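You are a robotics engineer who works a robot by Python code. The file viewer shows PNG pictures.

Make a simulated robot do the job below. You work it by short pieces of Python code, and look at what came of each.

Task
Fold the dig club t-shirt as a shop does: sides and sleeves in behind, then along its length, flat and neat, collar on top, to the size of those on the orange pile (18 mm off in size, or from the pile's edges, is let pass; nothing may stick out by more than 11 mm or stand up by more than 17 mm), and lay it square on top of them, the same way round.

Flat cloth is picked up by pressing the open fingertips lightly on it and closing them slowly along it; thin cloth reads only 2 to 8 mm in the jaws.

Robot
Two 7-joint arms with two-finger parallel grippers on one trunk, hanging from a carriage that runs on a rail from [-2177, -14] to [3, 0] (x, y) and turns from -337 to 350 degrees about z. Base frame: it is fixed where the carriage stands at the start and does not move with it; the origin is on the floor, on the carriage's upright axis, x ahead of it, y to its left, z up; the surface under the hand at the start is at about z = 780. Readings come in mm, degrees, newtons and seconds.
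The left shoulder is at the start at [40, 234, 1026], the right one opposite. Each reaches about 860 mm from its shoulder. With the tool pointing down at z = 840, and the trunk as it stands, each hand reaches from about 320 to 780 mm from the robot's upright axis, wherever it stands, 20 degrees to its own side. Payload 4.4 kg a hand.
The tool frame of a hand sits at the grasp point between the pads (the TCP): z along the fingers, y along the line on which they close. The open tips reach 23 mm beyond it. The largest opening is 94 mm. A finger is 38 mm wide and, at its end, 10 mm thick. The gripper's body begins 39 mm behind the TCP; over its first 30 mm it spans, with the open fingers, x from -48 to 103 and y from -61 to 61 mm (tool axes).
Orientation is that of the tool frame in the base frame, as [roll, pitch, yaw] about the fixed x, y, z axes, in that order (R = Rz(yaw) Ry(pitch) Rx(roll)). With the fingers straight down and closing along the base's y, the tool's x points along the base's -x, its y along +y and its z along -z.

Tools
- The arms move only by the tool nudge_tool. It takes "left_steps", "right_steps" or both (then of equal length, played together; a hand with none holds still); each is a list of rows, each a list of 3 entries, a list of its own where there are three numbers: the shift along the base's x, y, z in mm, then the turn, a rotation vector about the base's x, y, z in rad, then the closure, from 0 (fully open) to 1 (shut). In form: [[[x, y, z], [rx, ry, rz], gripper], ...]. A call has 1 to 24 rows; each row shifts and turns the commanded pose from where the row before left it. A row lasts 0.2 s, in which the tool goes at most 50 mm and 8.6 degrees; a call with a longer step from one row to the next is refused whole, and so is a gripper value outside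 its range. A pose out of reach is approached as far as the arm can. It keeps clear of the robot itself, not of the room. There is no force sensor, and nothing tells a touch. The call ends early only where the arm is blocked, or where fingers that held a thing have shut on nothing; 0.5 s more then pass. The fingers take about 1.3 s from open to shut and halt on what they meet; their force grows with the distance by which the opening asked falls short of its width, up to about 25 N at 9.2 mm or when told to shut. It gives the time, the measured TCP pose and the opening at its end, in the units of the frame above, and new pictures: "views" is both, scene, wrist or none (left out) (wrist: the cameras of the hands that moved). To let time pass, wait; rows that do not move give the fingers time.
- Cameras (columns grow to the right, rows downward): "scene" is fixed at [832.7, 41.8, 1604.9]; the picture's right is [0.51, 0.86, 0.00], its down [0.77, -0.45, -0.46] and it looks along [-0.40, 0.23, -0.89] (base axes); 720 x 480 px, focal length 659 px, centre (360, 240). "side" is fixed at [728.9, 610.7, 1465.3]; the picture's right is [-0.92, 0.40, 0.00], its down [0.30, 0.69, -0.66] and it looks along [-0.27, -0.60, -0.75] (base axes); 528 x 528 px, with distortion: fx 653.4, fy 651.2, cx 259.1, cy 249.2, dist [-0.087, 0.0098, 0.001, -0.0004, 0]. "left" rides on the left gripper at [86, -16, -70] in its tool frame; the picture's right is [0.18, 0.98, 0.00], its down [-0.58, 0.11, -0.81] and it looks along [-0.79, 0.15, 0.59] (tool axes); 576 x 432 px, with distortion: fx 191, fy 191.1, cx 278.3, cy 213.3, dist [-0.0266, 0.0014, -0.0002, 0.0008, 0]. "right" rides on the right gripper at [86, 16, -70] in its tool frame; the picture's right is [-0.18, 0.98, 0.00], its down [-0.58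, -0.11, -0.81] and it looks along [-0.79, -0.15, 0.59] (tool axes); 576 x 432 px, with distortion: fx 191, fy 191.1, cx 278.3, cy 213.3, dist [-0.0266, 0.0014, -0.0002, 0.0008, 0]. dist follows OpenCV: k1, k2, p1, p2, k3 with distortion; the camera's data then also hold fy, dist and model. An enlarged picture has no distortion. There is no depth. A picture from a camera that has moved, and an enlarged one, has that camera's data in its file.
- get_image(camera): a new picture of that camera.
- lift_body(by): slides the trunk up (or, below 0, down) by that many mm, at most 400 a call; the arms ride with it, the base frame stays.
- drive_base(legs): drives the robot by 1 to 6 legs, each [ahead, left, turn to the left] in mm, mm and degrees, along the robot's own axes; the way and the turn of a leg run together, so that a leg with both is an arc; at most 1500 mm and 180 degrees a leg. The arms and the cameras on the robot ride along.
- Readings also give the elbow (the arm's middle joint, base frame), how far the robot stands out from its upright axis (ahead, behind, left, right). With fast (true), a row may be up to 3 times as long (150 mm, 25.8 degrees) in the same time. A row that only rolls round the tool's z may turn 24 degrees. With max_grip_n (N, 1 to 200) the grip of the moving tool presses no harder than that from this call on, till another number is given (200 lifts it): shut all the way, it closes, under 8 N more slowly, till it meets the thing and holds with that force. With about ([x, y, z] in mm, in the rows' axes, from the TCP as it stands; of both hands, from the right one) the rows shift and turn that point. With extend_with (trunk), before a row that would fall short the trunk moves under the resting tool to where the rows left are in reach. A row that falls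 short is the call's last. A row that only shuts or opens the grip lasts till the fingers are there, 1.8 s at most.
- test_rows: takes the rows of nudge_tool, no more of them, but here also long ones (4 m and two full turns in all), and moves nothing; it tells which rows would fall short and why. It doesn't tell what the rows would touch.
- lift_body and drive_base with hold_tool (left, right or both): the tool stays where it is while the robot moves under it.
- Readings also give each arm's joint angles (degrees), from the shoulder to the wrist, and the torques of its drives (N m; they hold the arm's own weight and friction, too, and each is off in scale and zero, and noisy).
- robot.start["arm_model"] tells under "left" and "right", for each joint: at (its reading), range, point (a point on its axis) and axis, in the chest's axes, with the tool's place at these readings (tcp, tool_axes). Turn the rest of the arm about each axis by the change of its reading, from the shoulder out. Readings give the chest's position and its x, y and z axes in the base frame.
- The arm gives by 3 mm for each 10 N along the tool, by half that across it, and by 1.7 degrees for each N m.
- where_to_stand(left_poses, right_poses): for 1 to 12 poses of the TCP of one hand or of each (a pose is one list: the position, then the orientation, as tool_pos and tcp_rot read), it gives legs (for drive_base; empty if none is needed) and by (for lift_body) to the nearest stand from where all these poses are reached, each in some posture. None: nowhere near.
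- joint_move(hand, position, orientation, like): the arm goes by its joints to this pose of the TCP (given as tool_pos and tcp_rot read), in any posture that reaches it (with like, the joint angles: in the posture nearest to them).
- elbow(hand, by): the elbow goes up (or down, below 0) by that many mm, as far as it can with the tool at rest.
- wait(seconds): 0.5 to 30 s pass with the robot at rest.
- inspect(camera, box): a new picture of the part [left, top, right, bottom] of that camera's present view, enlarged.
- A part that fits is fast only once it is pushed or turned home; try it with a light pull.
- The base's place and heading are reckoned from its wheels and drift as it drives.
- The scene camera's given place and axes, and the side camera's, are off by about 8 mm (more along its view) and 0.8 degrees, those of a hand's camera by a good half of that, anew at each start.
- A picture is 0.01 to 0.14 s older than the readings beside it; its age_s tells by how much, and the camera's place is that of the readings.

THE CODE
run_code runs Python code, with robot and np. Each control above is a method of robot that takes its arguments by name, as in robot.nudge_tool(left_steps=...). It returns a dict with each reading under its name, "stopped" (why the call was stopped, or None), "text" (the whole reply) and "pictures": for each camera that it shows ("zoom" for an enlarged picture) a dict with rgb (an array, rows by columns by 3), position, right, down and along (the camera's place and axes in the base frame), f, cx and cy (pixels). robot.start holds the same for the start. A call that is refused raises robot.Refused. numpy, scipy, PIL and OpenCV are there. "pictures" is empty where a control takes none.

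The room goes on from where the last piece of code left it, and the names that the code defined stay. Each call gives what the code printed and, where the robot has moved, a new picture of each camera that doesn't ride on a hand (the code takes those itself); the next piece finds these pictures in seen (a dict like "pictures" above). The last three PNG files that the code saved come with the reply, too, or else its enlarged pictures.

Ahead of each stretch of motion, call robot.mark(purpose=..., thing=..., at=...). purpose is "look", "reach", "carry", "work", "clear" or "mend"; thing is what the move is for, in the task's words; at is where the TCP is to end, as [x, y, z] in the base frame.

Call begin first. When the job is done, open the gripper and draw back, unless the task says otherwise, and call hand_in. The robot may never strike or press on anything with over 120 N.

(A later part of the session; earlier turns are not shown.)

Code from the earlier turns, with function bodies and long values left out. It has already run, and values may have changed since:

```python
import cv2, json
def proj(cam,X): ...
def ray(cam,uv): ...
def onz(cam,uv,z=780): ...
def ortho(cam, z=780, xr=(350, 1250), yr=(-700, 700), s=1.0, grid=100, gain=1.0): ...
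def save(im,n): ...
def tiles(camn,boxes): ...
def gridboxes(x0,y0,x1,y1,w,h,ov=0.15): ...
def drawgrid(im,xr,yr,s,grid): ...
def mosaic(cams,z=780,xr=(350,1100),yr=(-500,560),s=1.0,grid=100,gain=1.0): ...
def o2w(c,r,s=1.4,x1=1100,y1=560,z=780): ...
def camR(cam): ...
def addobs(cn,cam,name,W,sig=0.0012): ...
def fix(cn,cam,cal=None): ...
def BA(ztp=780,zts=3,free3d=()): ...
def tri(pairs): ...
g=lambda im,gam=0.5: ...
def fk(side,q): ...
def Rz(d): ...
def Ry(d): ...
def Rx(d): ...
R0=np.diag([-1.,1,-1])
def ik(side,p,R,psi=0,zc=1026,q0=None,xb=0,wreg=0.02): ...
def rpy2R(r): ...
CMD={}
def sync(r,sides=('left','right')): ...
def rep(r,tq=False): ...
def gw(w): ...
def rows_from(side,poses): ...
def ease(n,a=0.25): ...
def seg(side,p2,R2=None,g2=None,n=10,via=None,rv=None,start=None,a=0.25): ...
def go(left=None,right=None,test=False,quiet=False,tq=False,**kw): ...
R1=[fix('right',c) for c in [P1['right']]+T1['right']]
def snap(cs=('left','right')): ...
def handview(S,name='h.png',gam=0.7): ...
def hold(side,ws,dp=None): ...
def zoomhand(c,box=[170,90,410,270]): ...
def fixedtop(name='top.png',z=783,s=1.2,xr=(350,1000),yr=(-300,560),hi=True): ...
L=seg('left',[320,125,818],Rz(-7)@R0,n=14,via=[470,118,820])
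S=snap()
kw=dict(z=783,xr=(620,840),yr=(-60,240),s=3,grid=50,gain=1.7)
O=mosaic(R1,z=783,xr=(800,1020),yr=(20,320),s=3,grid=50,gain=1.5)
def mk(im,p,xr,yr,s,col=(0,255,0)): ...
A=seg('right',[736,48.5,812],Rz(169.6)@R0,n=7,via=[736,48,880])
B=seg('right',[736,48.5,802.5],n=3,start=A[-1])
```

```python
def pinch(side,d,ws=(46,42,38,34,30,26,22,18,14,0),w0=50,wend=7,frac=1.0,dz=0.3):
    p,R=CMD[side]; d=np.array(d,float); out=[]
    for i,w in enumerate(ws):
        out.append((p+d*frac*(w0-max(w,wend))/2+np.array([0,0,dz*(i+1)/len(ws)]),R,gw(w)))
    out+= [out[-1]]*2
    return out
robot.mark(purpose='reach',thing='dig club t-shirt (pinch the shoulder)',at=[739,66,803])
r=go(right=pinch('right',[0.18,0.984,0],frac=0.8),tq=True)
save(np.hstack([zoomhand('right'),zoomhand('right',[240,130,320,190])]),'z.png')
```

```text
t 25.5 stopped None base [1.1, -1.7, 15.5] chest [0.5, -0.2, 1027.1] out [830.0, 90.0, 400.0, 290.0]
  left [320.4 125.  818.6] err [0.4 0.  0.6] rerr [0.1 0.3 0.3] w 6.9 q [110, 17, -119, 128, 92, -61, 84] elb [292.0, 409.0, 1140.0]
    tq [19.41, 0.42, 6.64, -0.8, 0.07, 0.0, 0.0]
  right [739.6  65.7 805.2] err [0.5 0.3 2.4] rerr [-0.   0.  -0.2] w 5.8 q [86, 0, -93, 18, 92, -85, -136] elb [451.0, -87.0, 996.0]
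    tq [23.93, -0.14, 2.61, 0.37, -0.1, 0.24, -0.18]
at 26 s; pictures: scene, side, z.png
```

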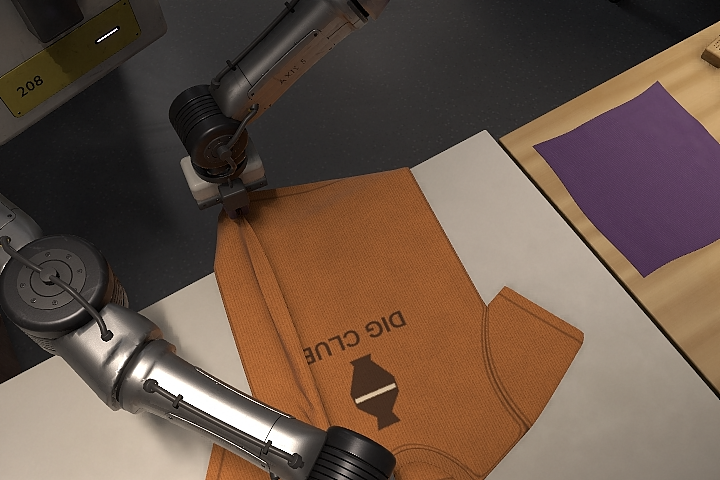

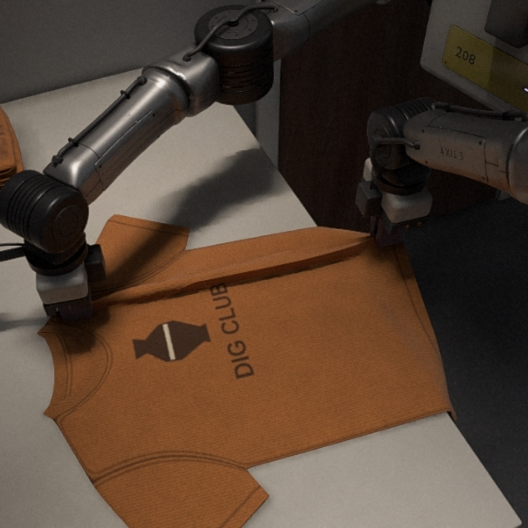

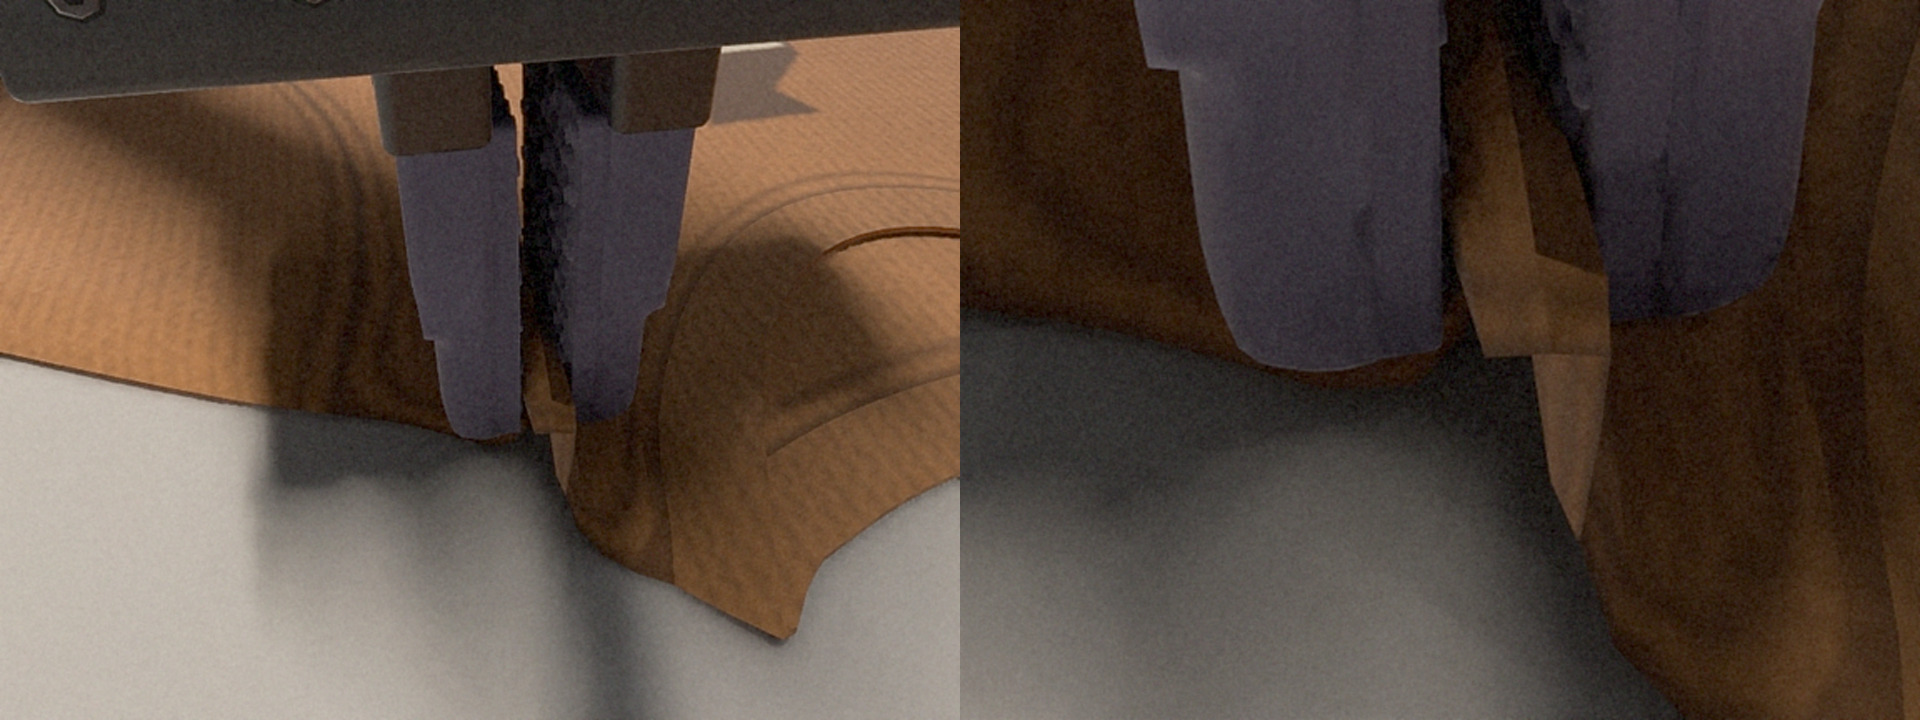

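```python
pl,pr=CMD['left'][0].copy(),CMD['right'][0].copy()
m0=(pl+pr)/2; a0=np.degrees(np.arctan2(pr[1]-pl[1],pr[0]-pl[0])); D0=np.linalg.norm(pr-pl); print(m0,a0,D0)
DD=425.
sm=lambda t:np.clip(t,0,1)**2*(3-2*np.clip(t,0,1))
N=30; L=[];Rr=[]
for i,s in enumerate(ease(N,0.15)):
    z=m0[2]+(1195-m0[2])*(1-(1-s)**1.5)
    k=sm((s-0.03)/0.97)
    ang=a0+(-90-a0)*k
    m=m0[:2]+(np.array([490,205])-m0[:2])*k+np.array([-25,0])*np.sin(np.pi*min(1,s*1.25))
    e=np.array([np.cos(np.radians(ang)),np.sin(np.radians(ang))]); D=D0+(DD-D0)*min(1,s*5)
    w=max(0,1-s*5)
    L.append((np.r_[m-e*D/2,z+w*(pl[2]-m0[2])],Rz(ang+w*(-7-a0))@R0,1.))
    Rr.append((np.r_[m+e*D/2,z+w*(pr[2]-m0[2])],Rz(180+ang+w*(-10.4-a0))@R0,1.))
for i in range(0,N,4): print(L[i][0].round(0),Rr[i][0].round(0))
idx=list(range(0,N))[1::2]
go([L[i] for i in idx],[Rr[i] for i in idx],test=True)
```

```text
[529.548   95.2124 810.4   ] -8.090486739921364 423.5819893138045
[319. 125. 823.] [738.  65. 809.]
[308. 136. 884.] [725.  60. 878.]
[303. 190. 958.] [699.  36. 958.]
[ 322.  265. 1027.] [ 658.    5. 1027.]
[ 370.  338. 1088.] [ 604.  -17. 1088.]
[ 432.  388. 1139.] [ 549.  -21. 1139.]
[ 478.  412. 1178.] [ 506.  -12. 1178.]
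[ 490.  417. 1195.] [ 490.   -8. 1195.]
max step [(np.float64(53.6), np.float64(9.4)), (np.float64(45.0), np.float64(9.4))]
every row is in reach
at 26 s; pictures: scene, side
```

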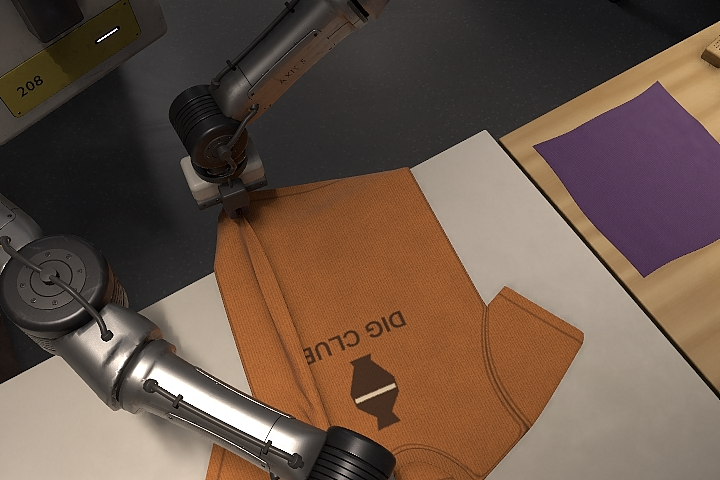

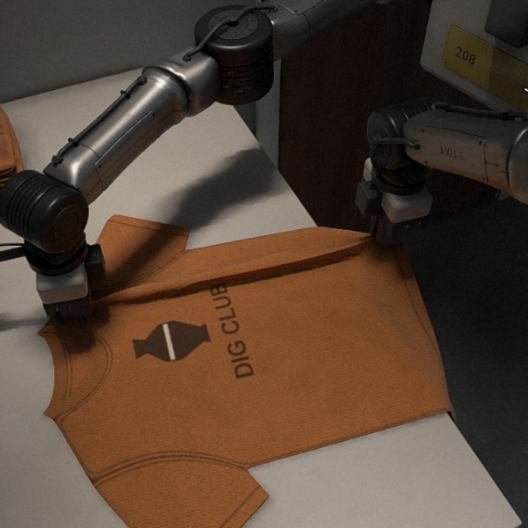

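```python
robot.mark(purpose='work',thing='dig club t-shirt (lift by the right fold line so that side and sleeve fall behind)',at=[490,417,1195])
r=go(L[:10],Rr[:10],tq=True)
S=snap(); handview(S)
```

```text
t 28.1 stopped None base [1.1, -1.7, 15.5] chest [-0.2, -0.0, 1026.5] out [750.0, 90.0, 510.0, 390.0]
  left [304.2 208.  976.3] err [-1.   0.5  0.2] rerr [-0.3  0.1  0.4] w 6.7 q [124, 38, -106, 132, 115, -77, 47] elb [178.0, 505.0, 1197.0]
    tq [16.65, -1.52, 7.24, -3.55, -0.09, -0.04, -0.01]
  right [689.6  29.5 976.1] err [-0.9  1.3  0. ] rerr [ 0.  -0.2  0.1] w 5.4 q [100, 19, -90, 56, 96, -98, -102] elb [470.0, -208.0, 1090.0]
    tq [25.93, 0.44, 7.14, -0.89, -0.26, 0.0, -0.25]
at 28 s; pictures: scene, side, h.png
```

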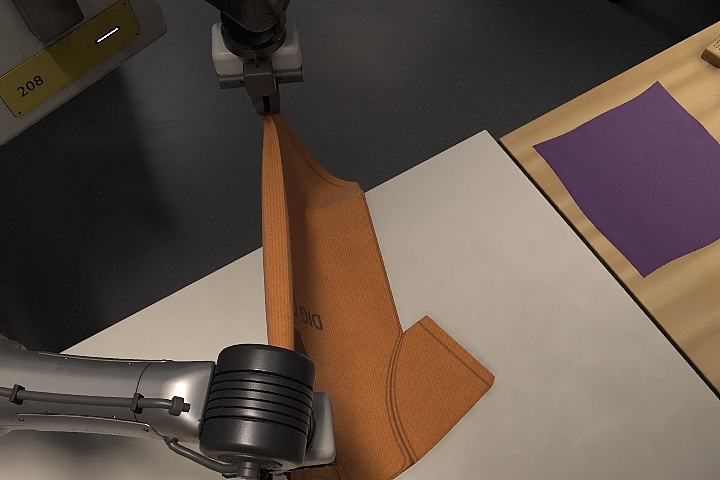

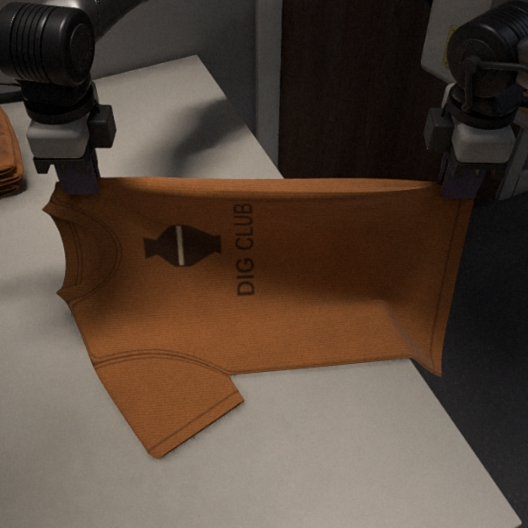

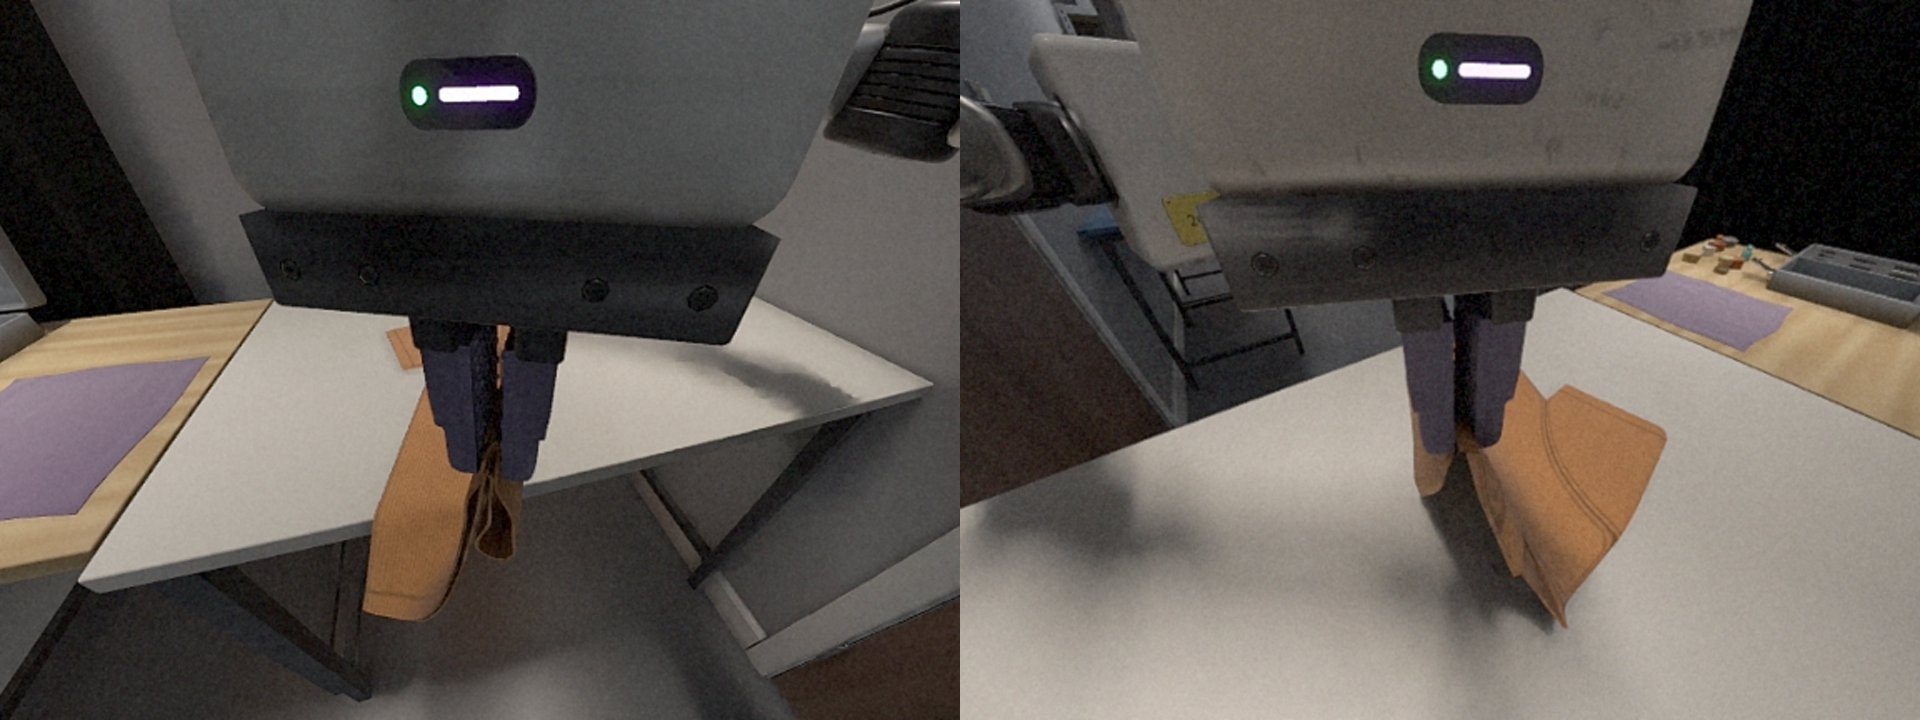

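```python
r=go(L[10:],Rr[10:],tq=True)
S=snap(); handview(S)
```

```text
t 33.2 stopped None base [1.1, -1.7, 15.5] chest [-0.1, 0.0, 1025.4] out [630.0, 90.0, 480.0, 460.0]
  left [ 489.4  417.7 1194.9] err [-0.6  0.2 -0.1] rerr [ 0.2 -0.2  0.2] w 6.6 q [130, 31, -109, 61, 118, -109, -76] elb [189.0, 465.0, 1236.0]
    tq [21.73, -2.78, 6.26, -3.85, -0.07, -0.13, 0.03]
  right [ 489.4   -5.8 1194.6] err [-0.6  1.7 -0.4] rerr [ 0.1 -0.1 -0.1] w 5.3 q [130, 29, -94, 87, 125, -107, -13] elb [393.0, -298.0, 1245.0]
    tq [18.4, -1.12, 6.93, -4.24, -0.18, -0.04, -0.17]
at 34 s; pictures: scene, side, h.png
```

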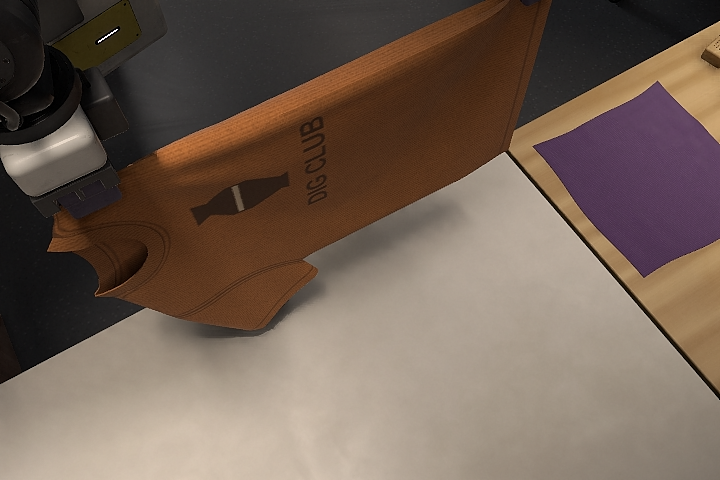

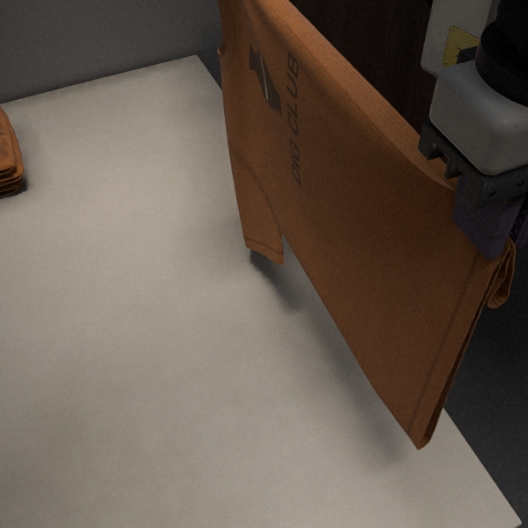

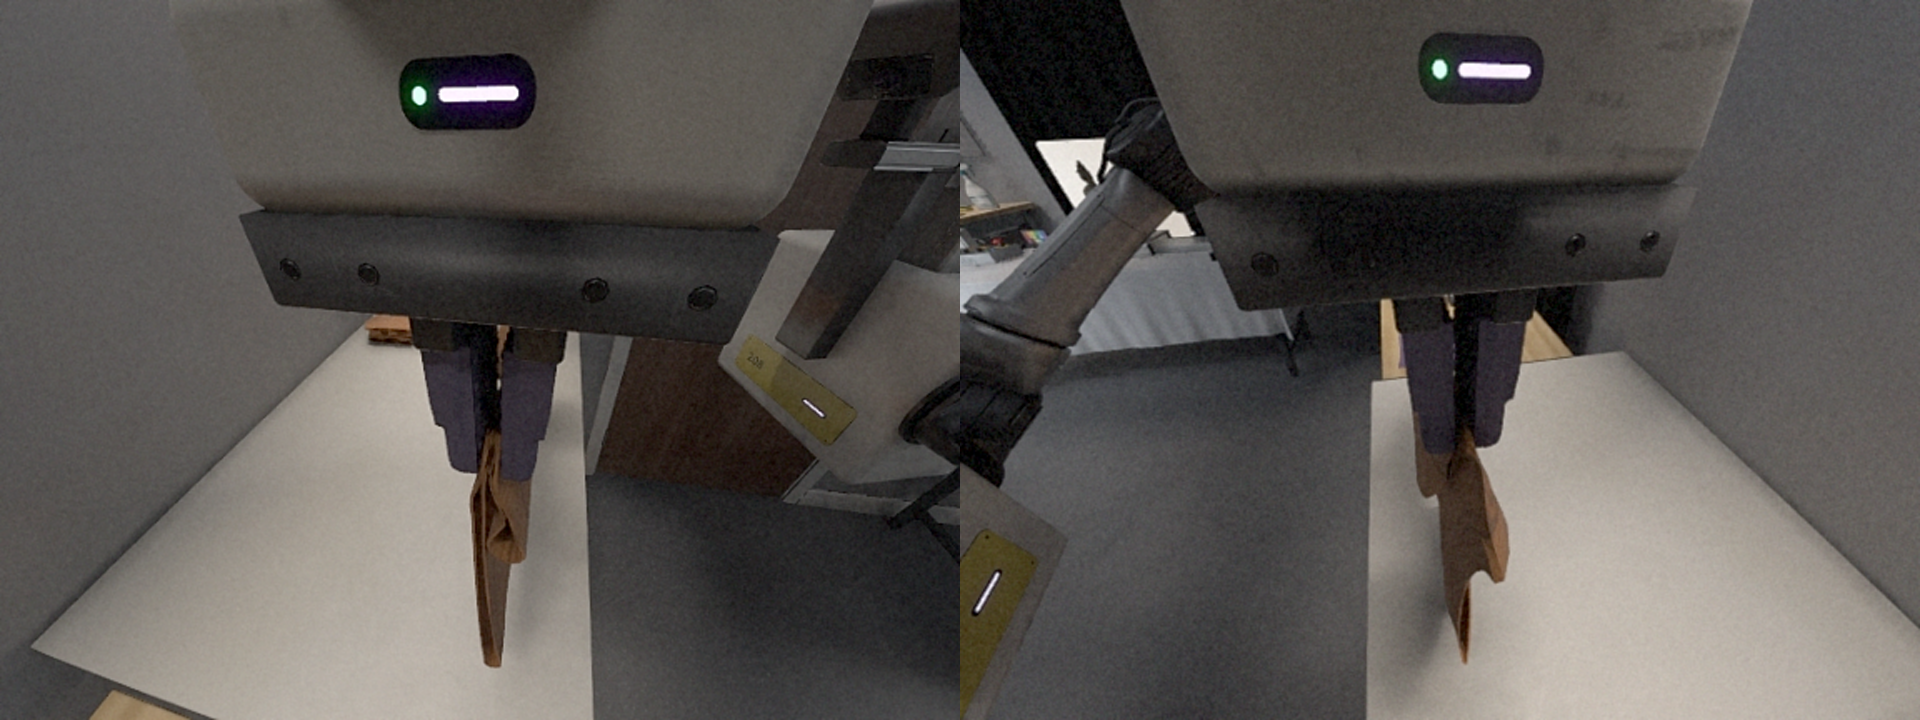

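```python
sc,sd=fix('scene',seen['scene']),fix('side',seen['side'])
for nm,a,b in [('tip',(262,330),(246,247)),('low',(318,270),(284,265)),('hem',(507,151),(424,448)),('armpit',(303,259),(285,235))]:
    X,e=tri([(sc,a),(sd,b)]); print(nm,X.round(1),e)
def planeview(cams,x=490,yr=(-100,480),zr=(770,1230),s=1.6,gain=1.8):
    ys=yr[0]+np.arange(int((yr[1]-yr[0])*s))/s; zs=zr[1]-np.arange(int((zr[1]-zr[0])*s))/s
    Zg,Yg=np.meshgrid(zs,ys,indexing='ij'); uv=np.nan_to_num(proj(cams,np.stack([np.full_like(Yg,x),Yg,Zg],-1)),nan=-10).astype(np.float32)
    im=np.clip(cv2.remap(cams['rgb'],uv[...,0],uv[...,1],cv2.INTER_CUBIC)*gain,0,255).astype(np.uint8).copy()
    for z in range(int(np.ceil(zr[0]/50))*50,zr[1],50): r_=int((zr[1]-z)*s); cv2.line(im,(0,r_),(im.shape[1],r_),(0,160,160),1); cv2.putText(im,str(z),(2,r_-2),0,.4,(255,255,0),1)
    for y in range(int(np.ceil(yr[0]/50))*50,yr[1],50): c_=int((y-yr[0])*s); cv2.line(im,(c_,0),(c_,im.shape[0]),(0,160,160),1); cv2.putText(im,str(y),(c_+2,12),0,.4,(255,255,0),1)
    return im
save(planeview(sc,x=493),'a.png')
save(np.hstack([zoomhand('left',[200,20,380,200]),zoomhand('right',[190,20,370,200])]),'z.png')
```

```text
tip [510.   72.  808.9] [1.3, 1.3]
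low [499.2 164.3 867.3] [1.3, 1.3]
hem [495.8 443.6 914. ] [3.6, 3.6]
armpit [492.9 150.  903. ] [1.7, 1.7]
at 34 s; pictures: a.png, z.png
```

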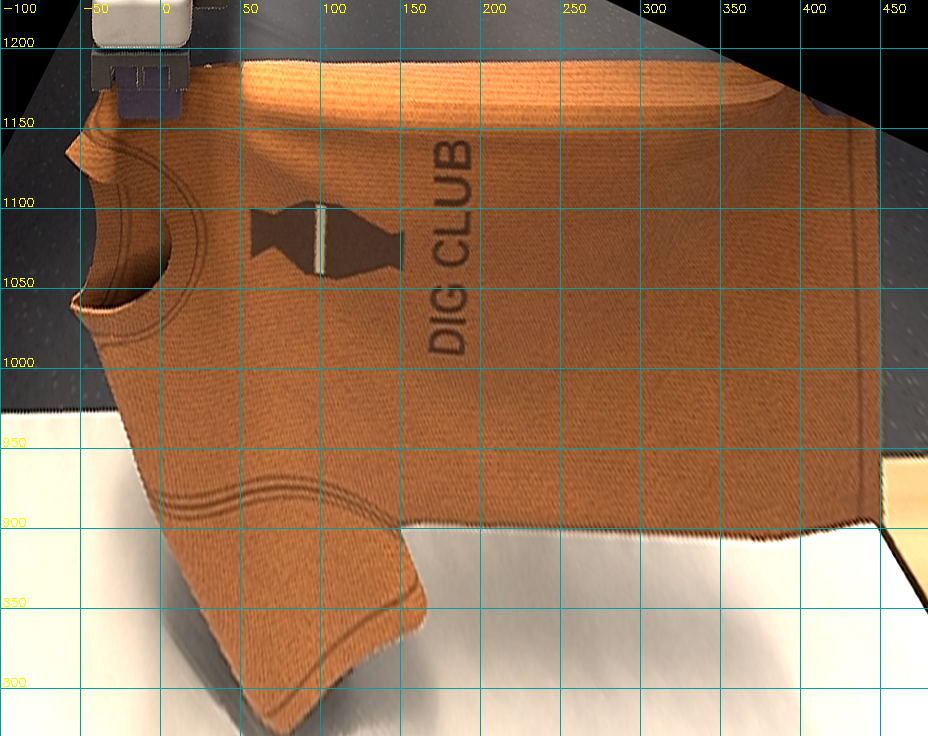

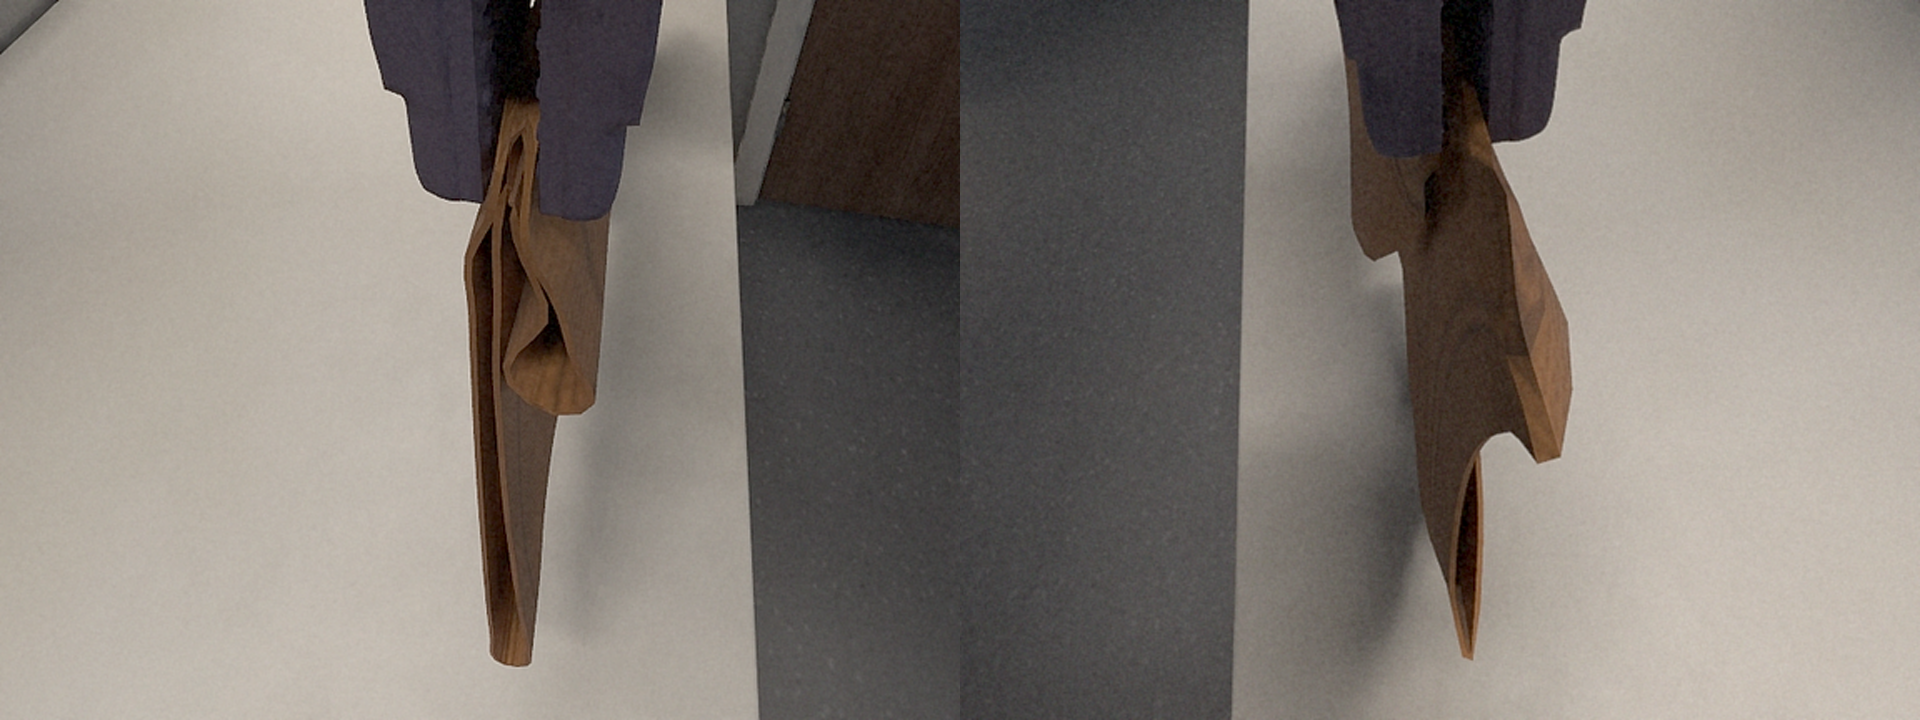

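```python
from scipy.interpolate import PchipInterpolator
YL,YR=417.5,-8.5
def both(path,n,a=0.2):
    # path rows: x,z,tilt ; first row = present
    path=np.array(path,float); d=np.r_[0,np.cumsum(np.hypot(*np.diff(path[:,:2],axis=0).T))]; f=PchipInterpolator(d/d[-1],path)
    L=[];R=[]
    for s in ease(n,a):
        x,z,t=f(min(s,1.))
        L.append((np.array([x,YL,z]),Ry(-t)@Rz(-90)@R0,1.)); R.append((np.array([x,YR,z]),Ry(-t)@Rz(90)@R0,1.))
    return L,R
robot.mark(purpose='work',thing='dig club t-shirt (lay the other sleeve and side down, to lie behind)',at=[685,417,990])
L,Rr=both([(490,1195,0),(470,1183,0),(472,1172,0),(505,1156,3),(555,1118,10)],14)
r=go(L,Rr)
S=snap(); handview(S)
```

```text
t 37.0 stopped None base [1.1, -1.7, 15.5] chest [-0.2, 0.0, 1025.2] out [690.0, 90.0, 480.0, 480.0]
  left [ 554.1  417.8 1118.2] err [-0.9  0.3  0.2] rerr [0.2 0.  0.4] w 6.6 q [122, 31, -108, 63, 112, -92, -75] elb [214.0, 473.0, 1197.0]
  right [ 554.8   -7.2 1117.3] err [-0.2  1.3 -0.7] rerr [0.2 0.1 0.1] w 5.3 q [125, 32, -100, 91, 110, -96, -17] elb [413.0, -307.0, 1212.0]
at 37 s; pictures: scene, side, h.png
```

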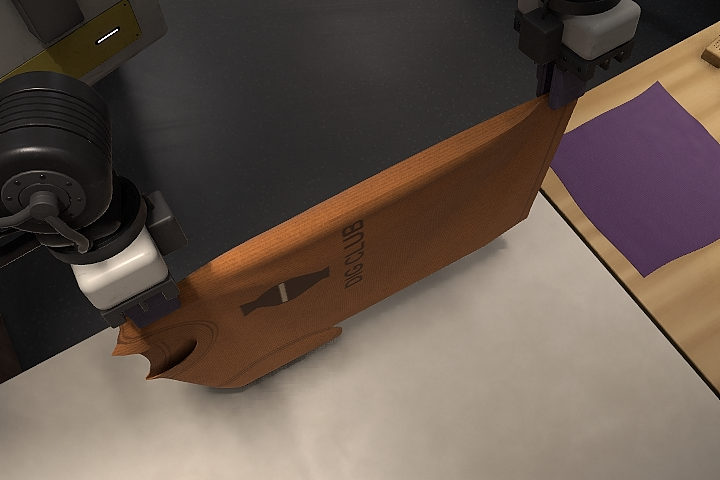

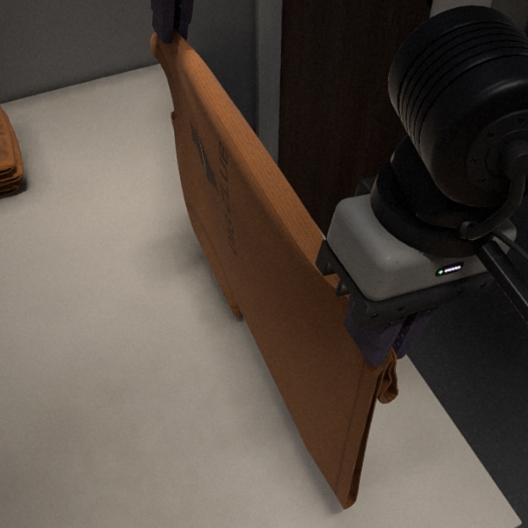

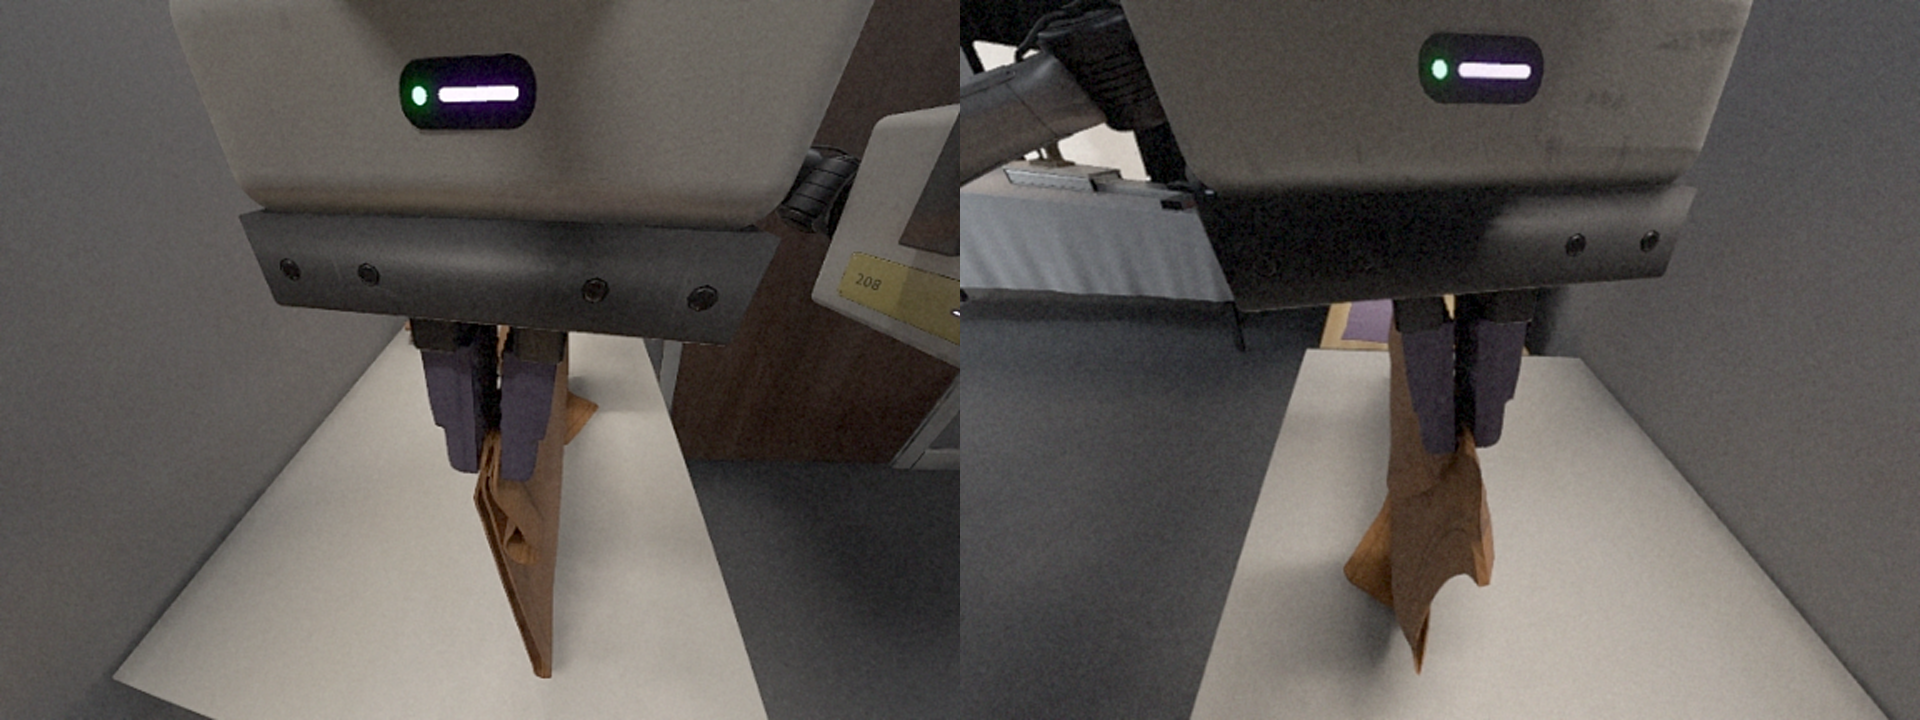

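```python
L,Rr=both([(555,1118,10),(588,1076,16),(635,1046,22),(690,992,28)],11)
r=go(L,Rr)
S=snap(); handview(S)
kw=dict(z=783,xr=(400,780),yr=(-120,520),s=1.5,grid=50,gain=1.7)
save(np.vstack([mosaic([fix(c,k) for k in tiles(c,gridboxes(100,0,476,250,192,144))],**kw) for c in ('left','right')]),'a.png')
```

```text
t 40.4 stopped None base [1.1, -1.7, 15.5] chest [0.1, 0.0, 1025.6] out [810.0, 90.0, 420.0, 480.0]
  left [690.1 417.4 992.3] err [ 0.1 -0.1  0.3] rerr [0.1 0.2 0. ] w 6.4 q [105, 21, -107, 45, 104, -65, -82] elb [289.0, 429.0, 1112.0]
  right [689.6  -6.5 991.3] err [-0.4  2.  -0.7] rerr [ 0.1 -0.2  0.1] w 5.3 q [112, 30, -108, 84, 83, -75, -21] elb [449.0, -290.0, 1144.0]
at 42 s; pictures: scene, side, h.png, a.png
```

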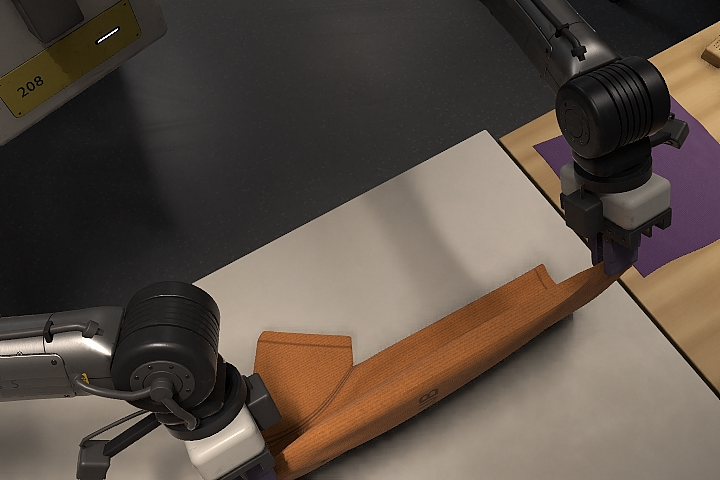

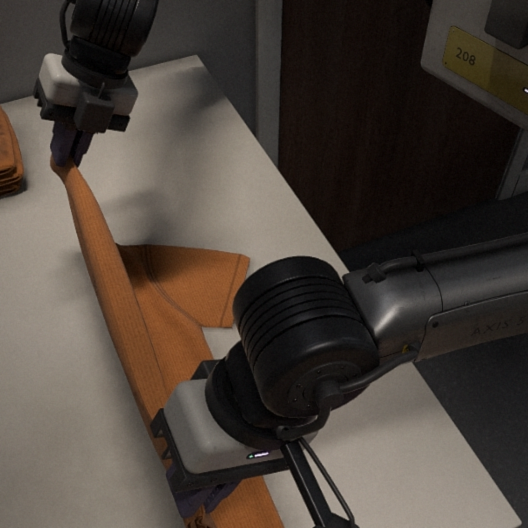

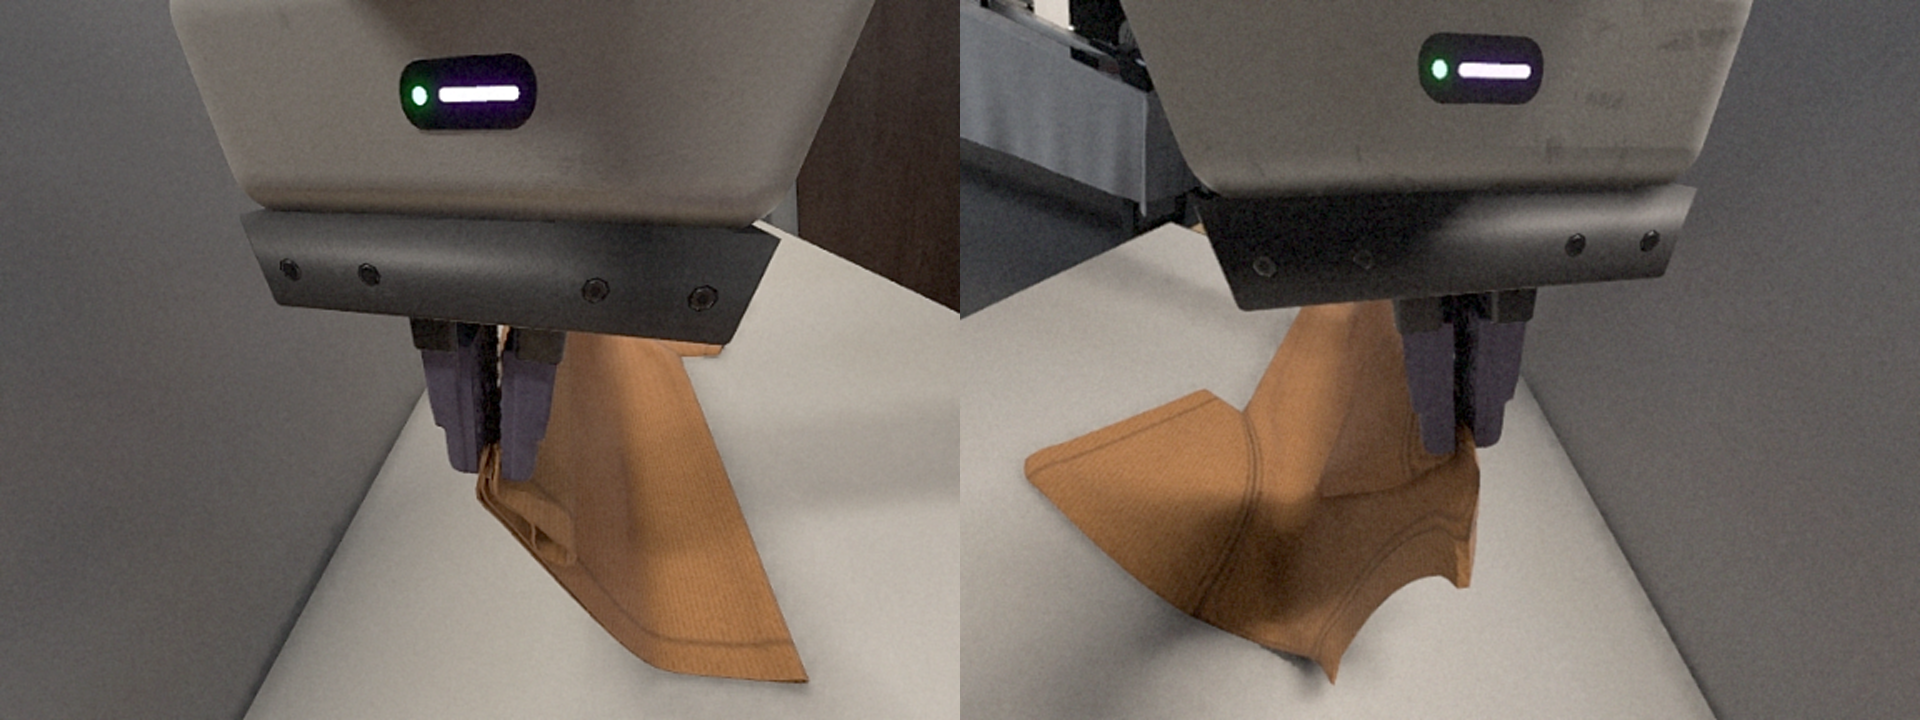

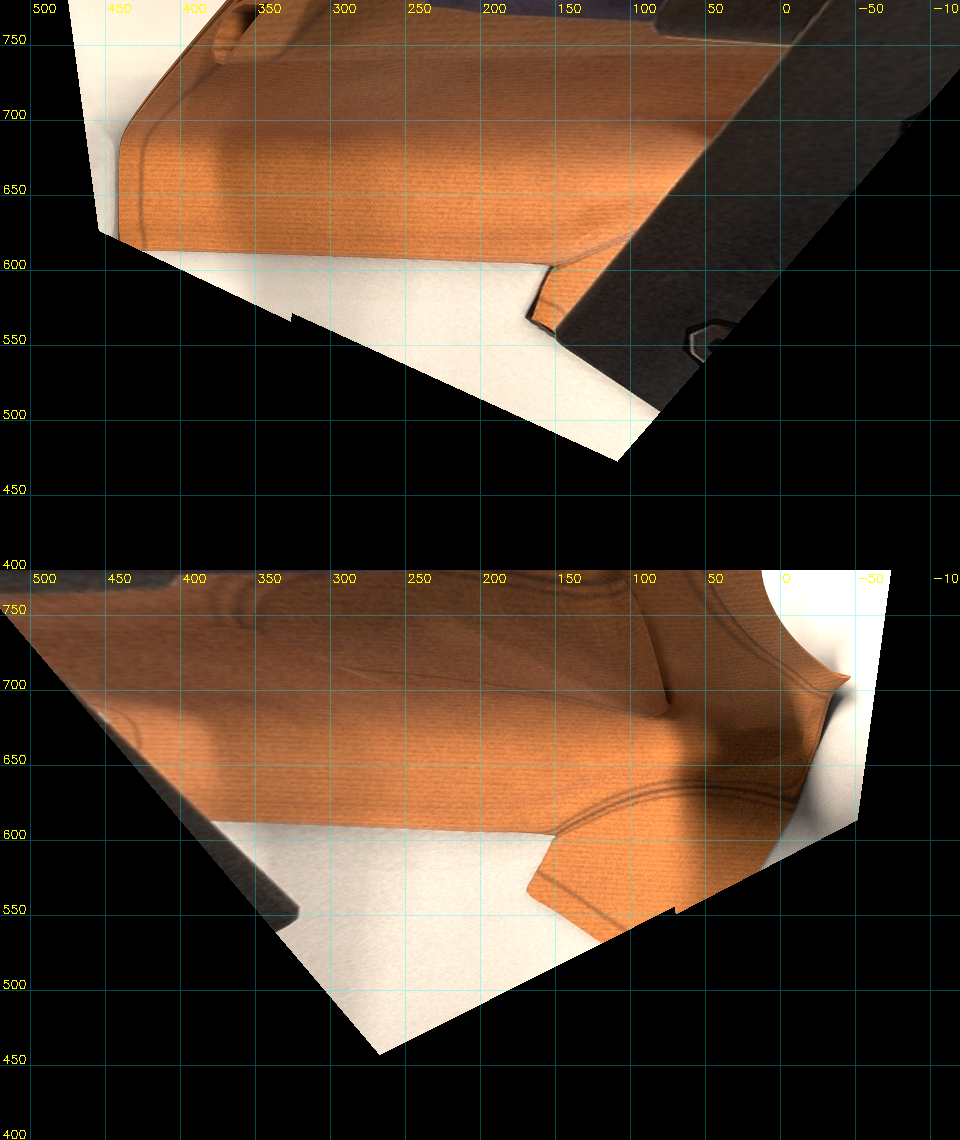

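```python
def both2(path,n,a=0.2):
    # rows: xl,zl,xr,zr,tilt
    path=np.array(path,float); d=np.r_[0,np.cumsum(np.hypot(*np.diff(path[:,:2],axis=0).T)+1e-3)]; f=PchipInterpolator(d/d[-1],path)
    L=[];R=[]
    for s in ease(n,a):
        xl,zl,xr,zr,t=f(min(s,1.)); ang=np.degrees(np.arctan2(xr-xl,YL-YR))
        L.append((np.array([xl,YL,zl]),Rz(ang)@Ry(-t)@Rz(-90)@R0,1.)); R.append((np.array([xr,YR,zr]),Rz(ang)@Ry(-t)@Rz(90)@R0,1.))
    return L,R
robot.mark(purpose='work',thing='dig club t-shirt (fold the front over both sides and sleeves)',at=[500,417,812])
L,Rr=both2([(690,992,690,992,28),(677,966,672,968,28),(640,948,628,949,28)],8)
r=go(L,Rr)
S=snap(); handview(S)
def handtop(name='a.png',**k):
    kw=dict(z=783,xr=(400,780),yr=(-120,520),s=1.5,grid=50,gain=1.7); kw.update(k)
    save(np.vstack([mosaic([fix(c,k) for k in tiles(c,gridboxes(0,0,576,250,192,144))],**kw) for c in ('left','right')]),name)
handtop()
```

```text
t 43.7 stopped None base [1.1, -1.7, 15.5] chest [-0.1, -0.1, 1026.0] out [760.0, 90.0, 490.0, 490.0]
  left [639.8 417.3 948. ] err [-0.2 -0.2  0. ] rerr [-0.  -0.2  0.2] w 6.4 q [107, 32, -111, 68, 99, -58, -71] elb [244.0, 487.0, 1111.0]
  right [628.4  -7.6 948.8] err [ 0.4  0.9 -0.2] rerr [0.  0.3 0.1] w 5.3 q [112, 34, -110, 99, 79, -75, -7] elb [445.0, -311.0, 1139.0]
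at 45 s; pictures: scene, side, h.png, a.png
```

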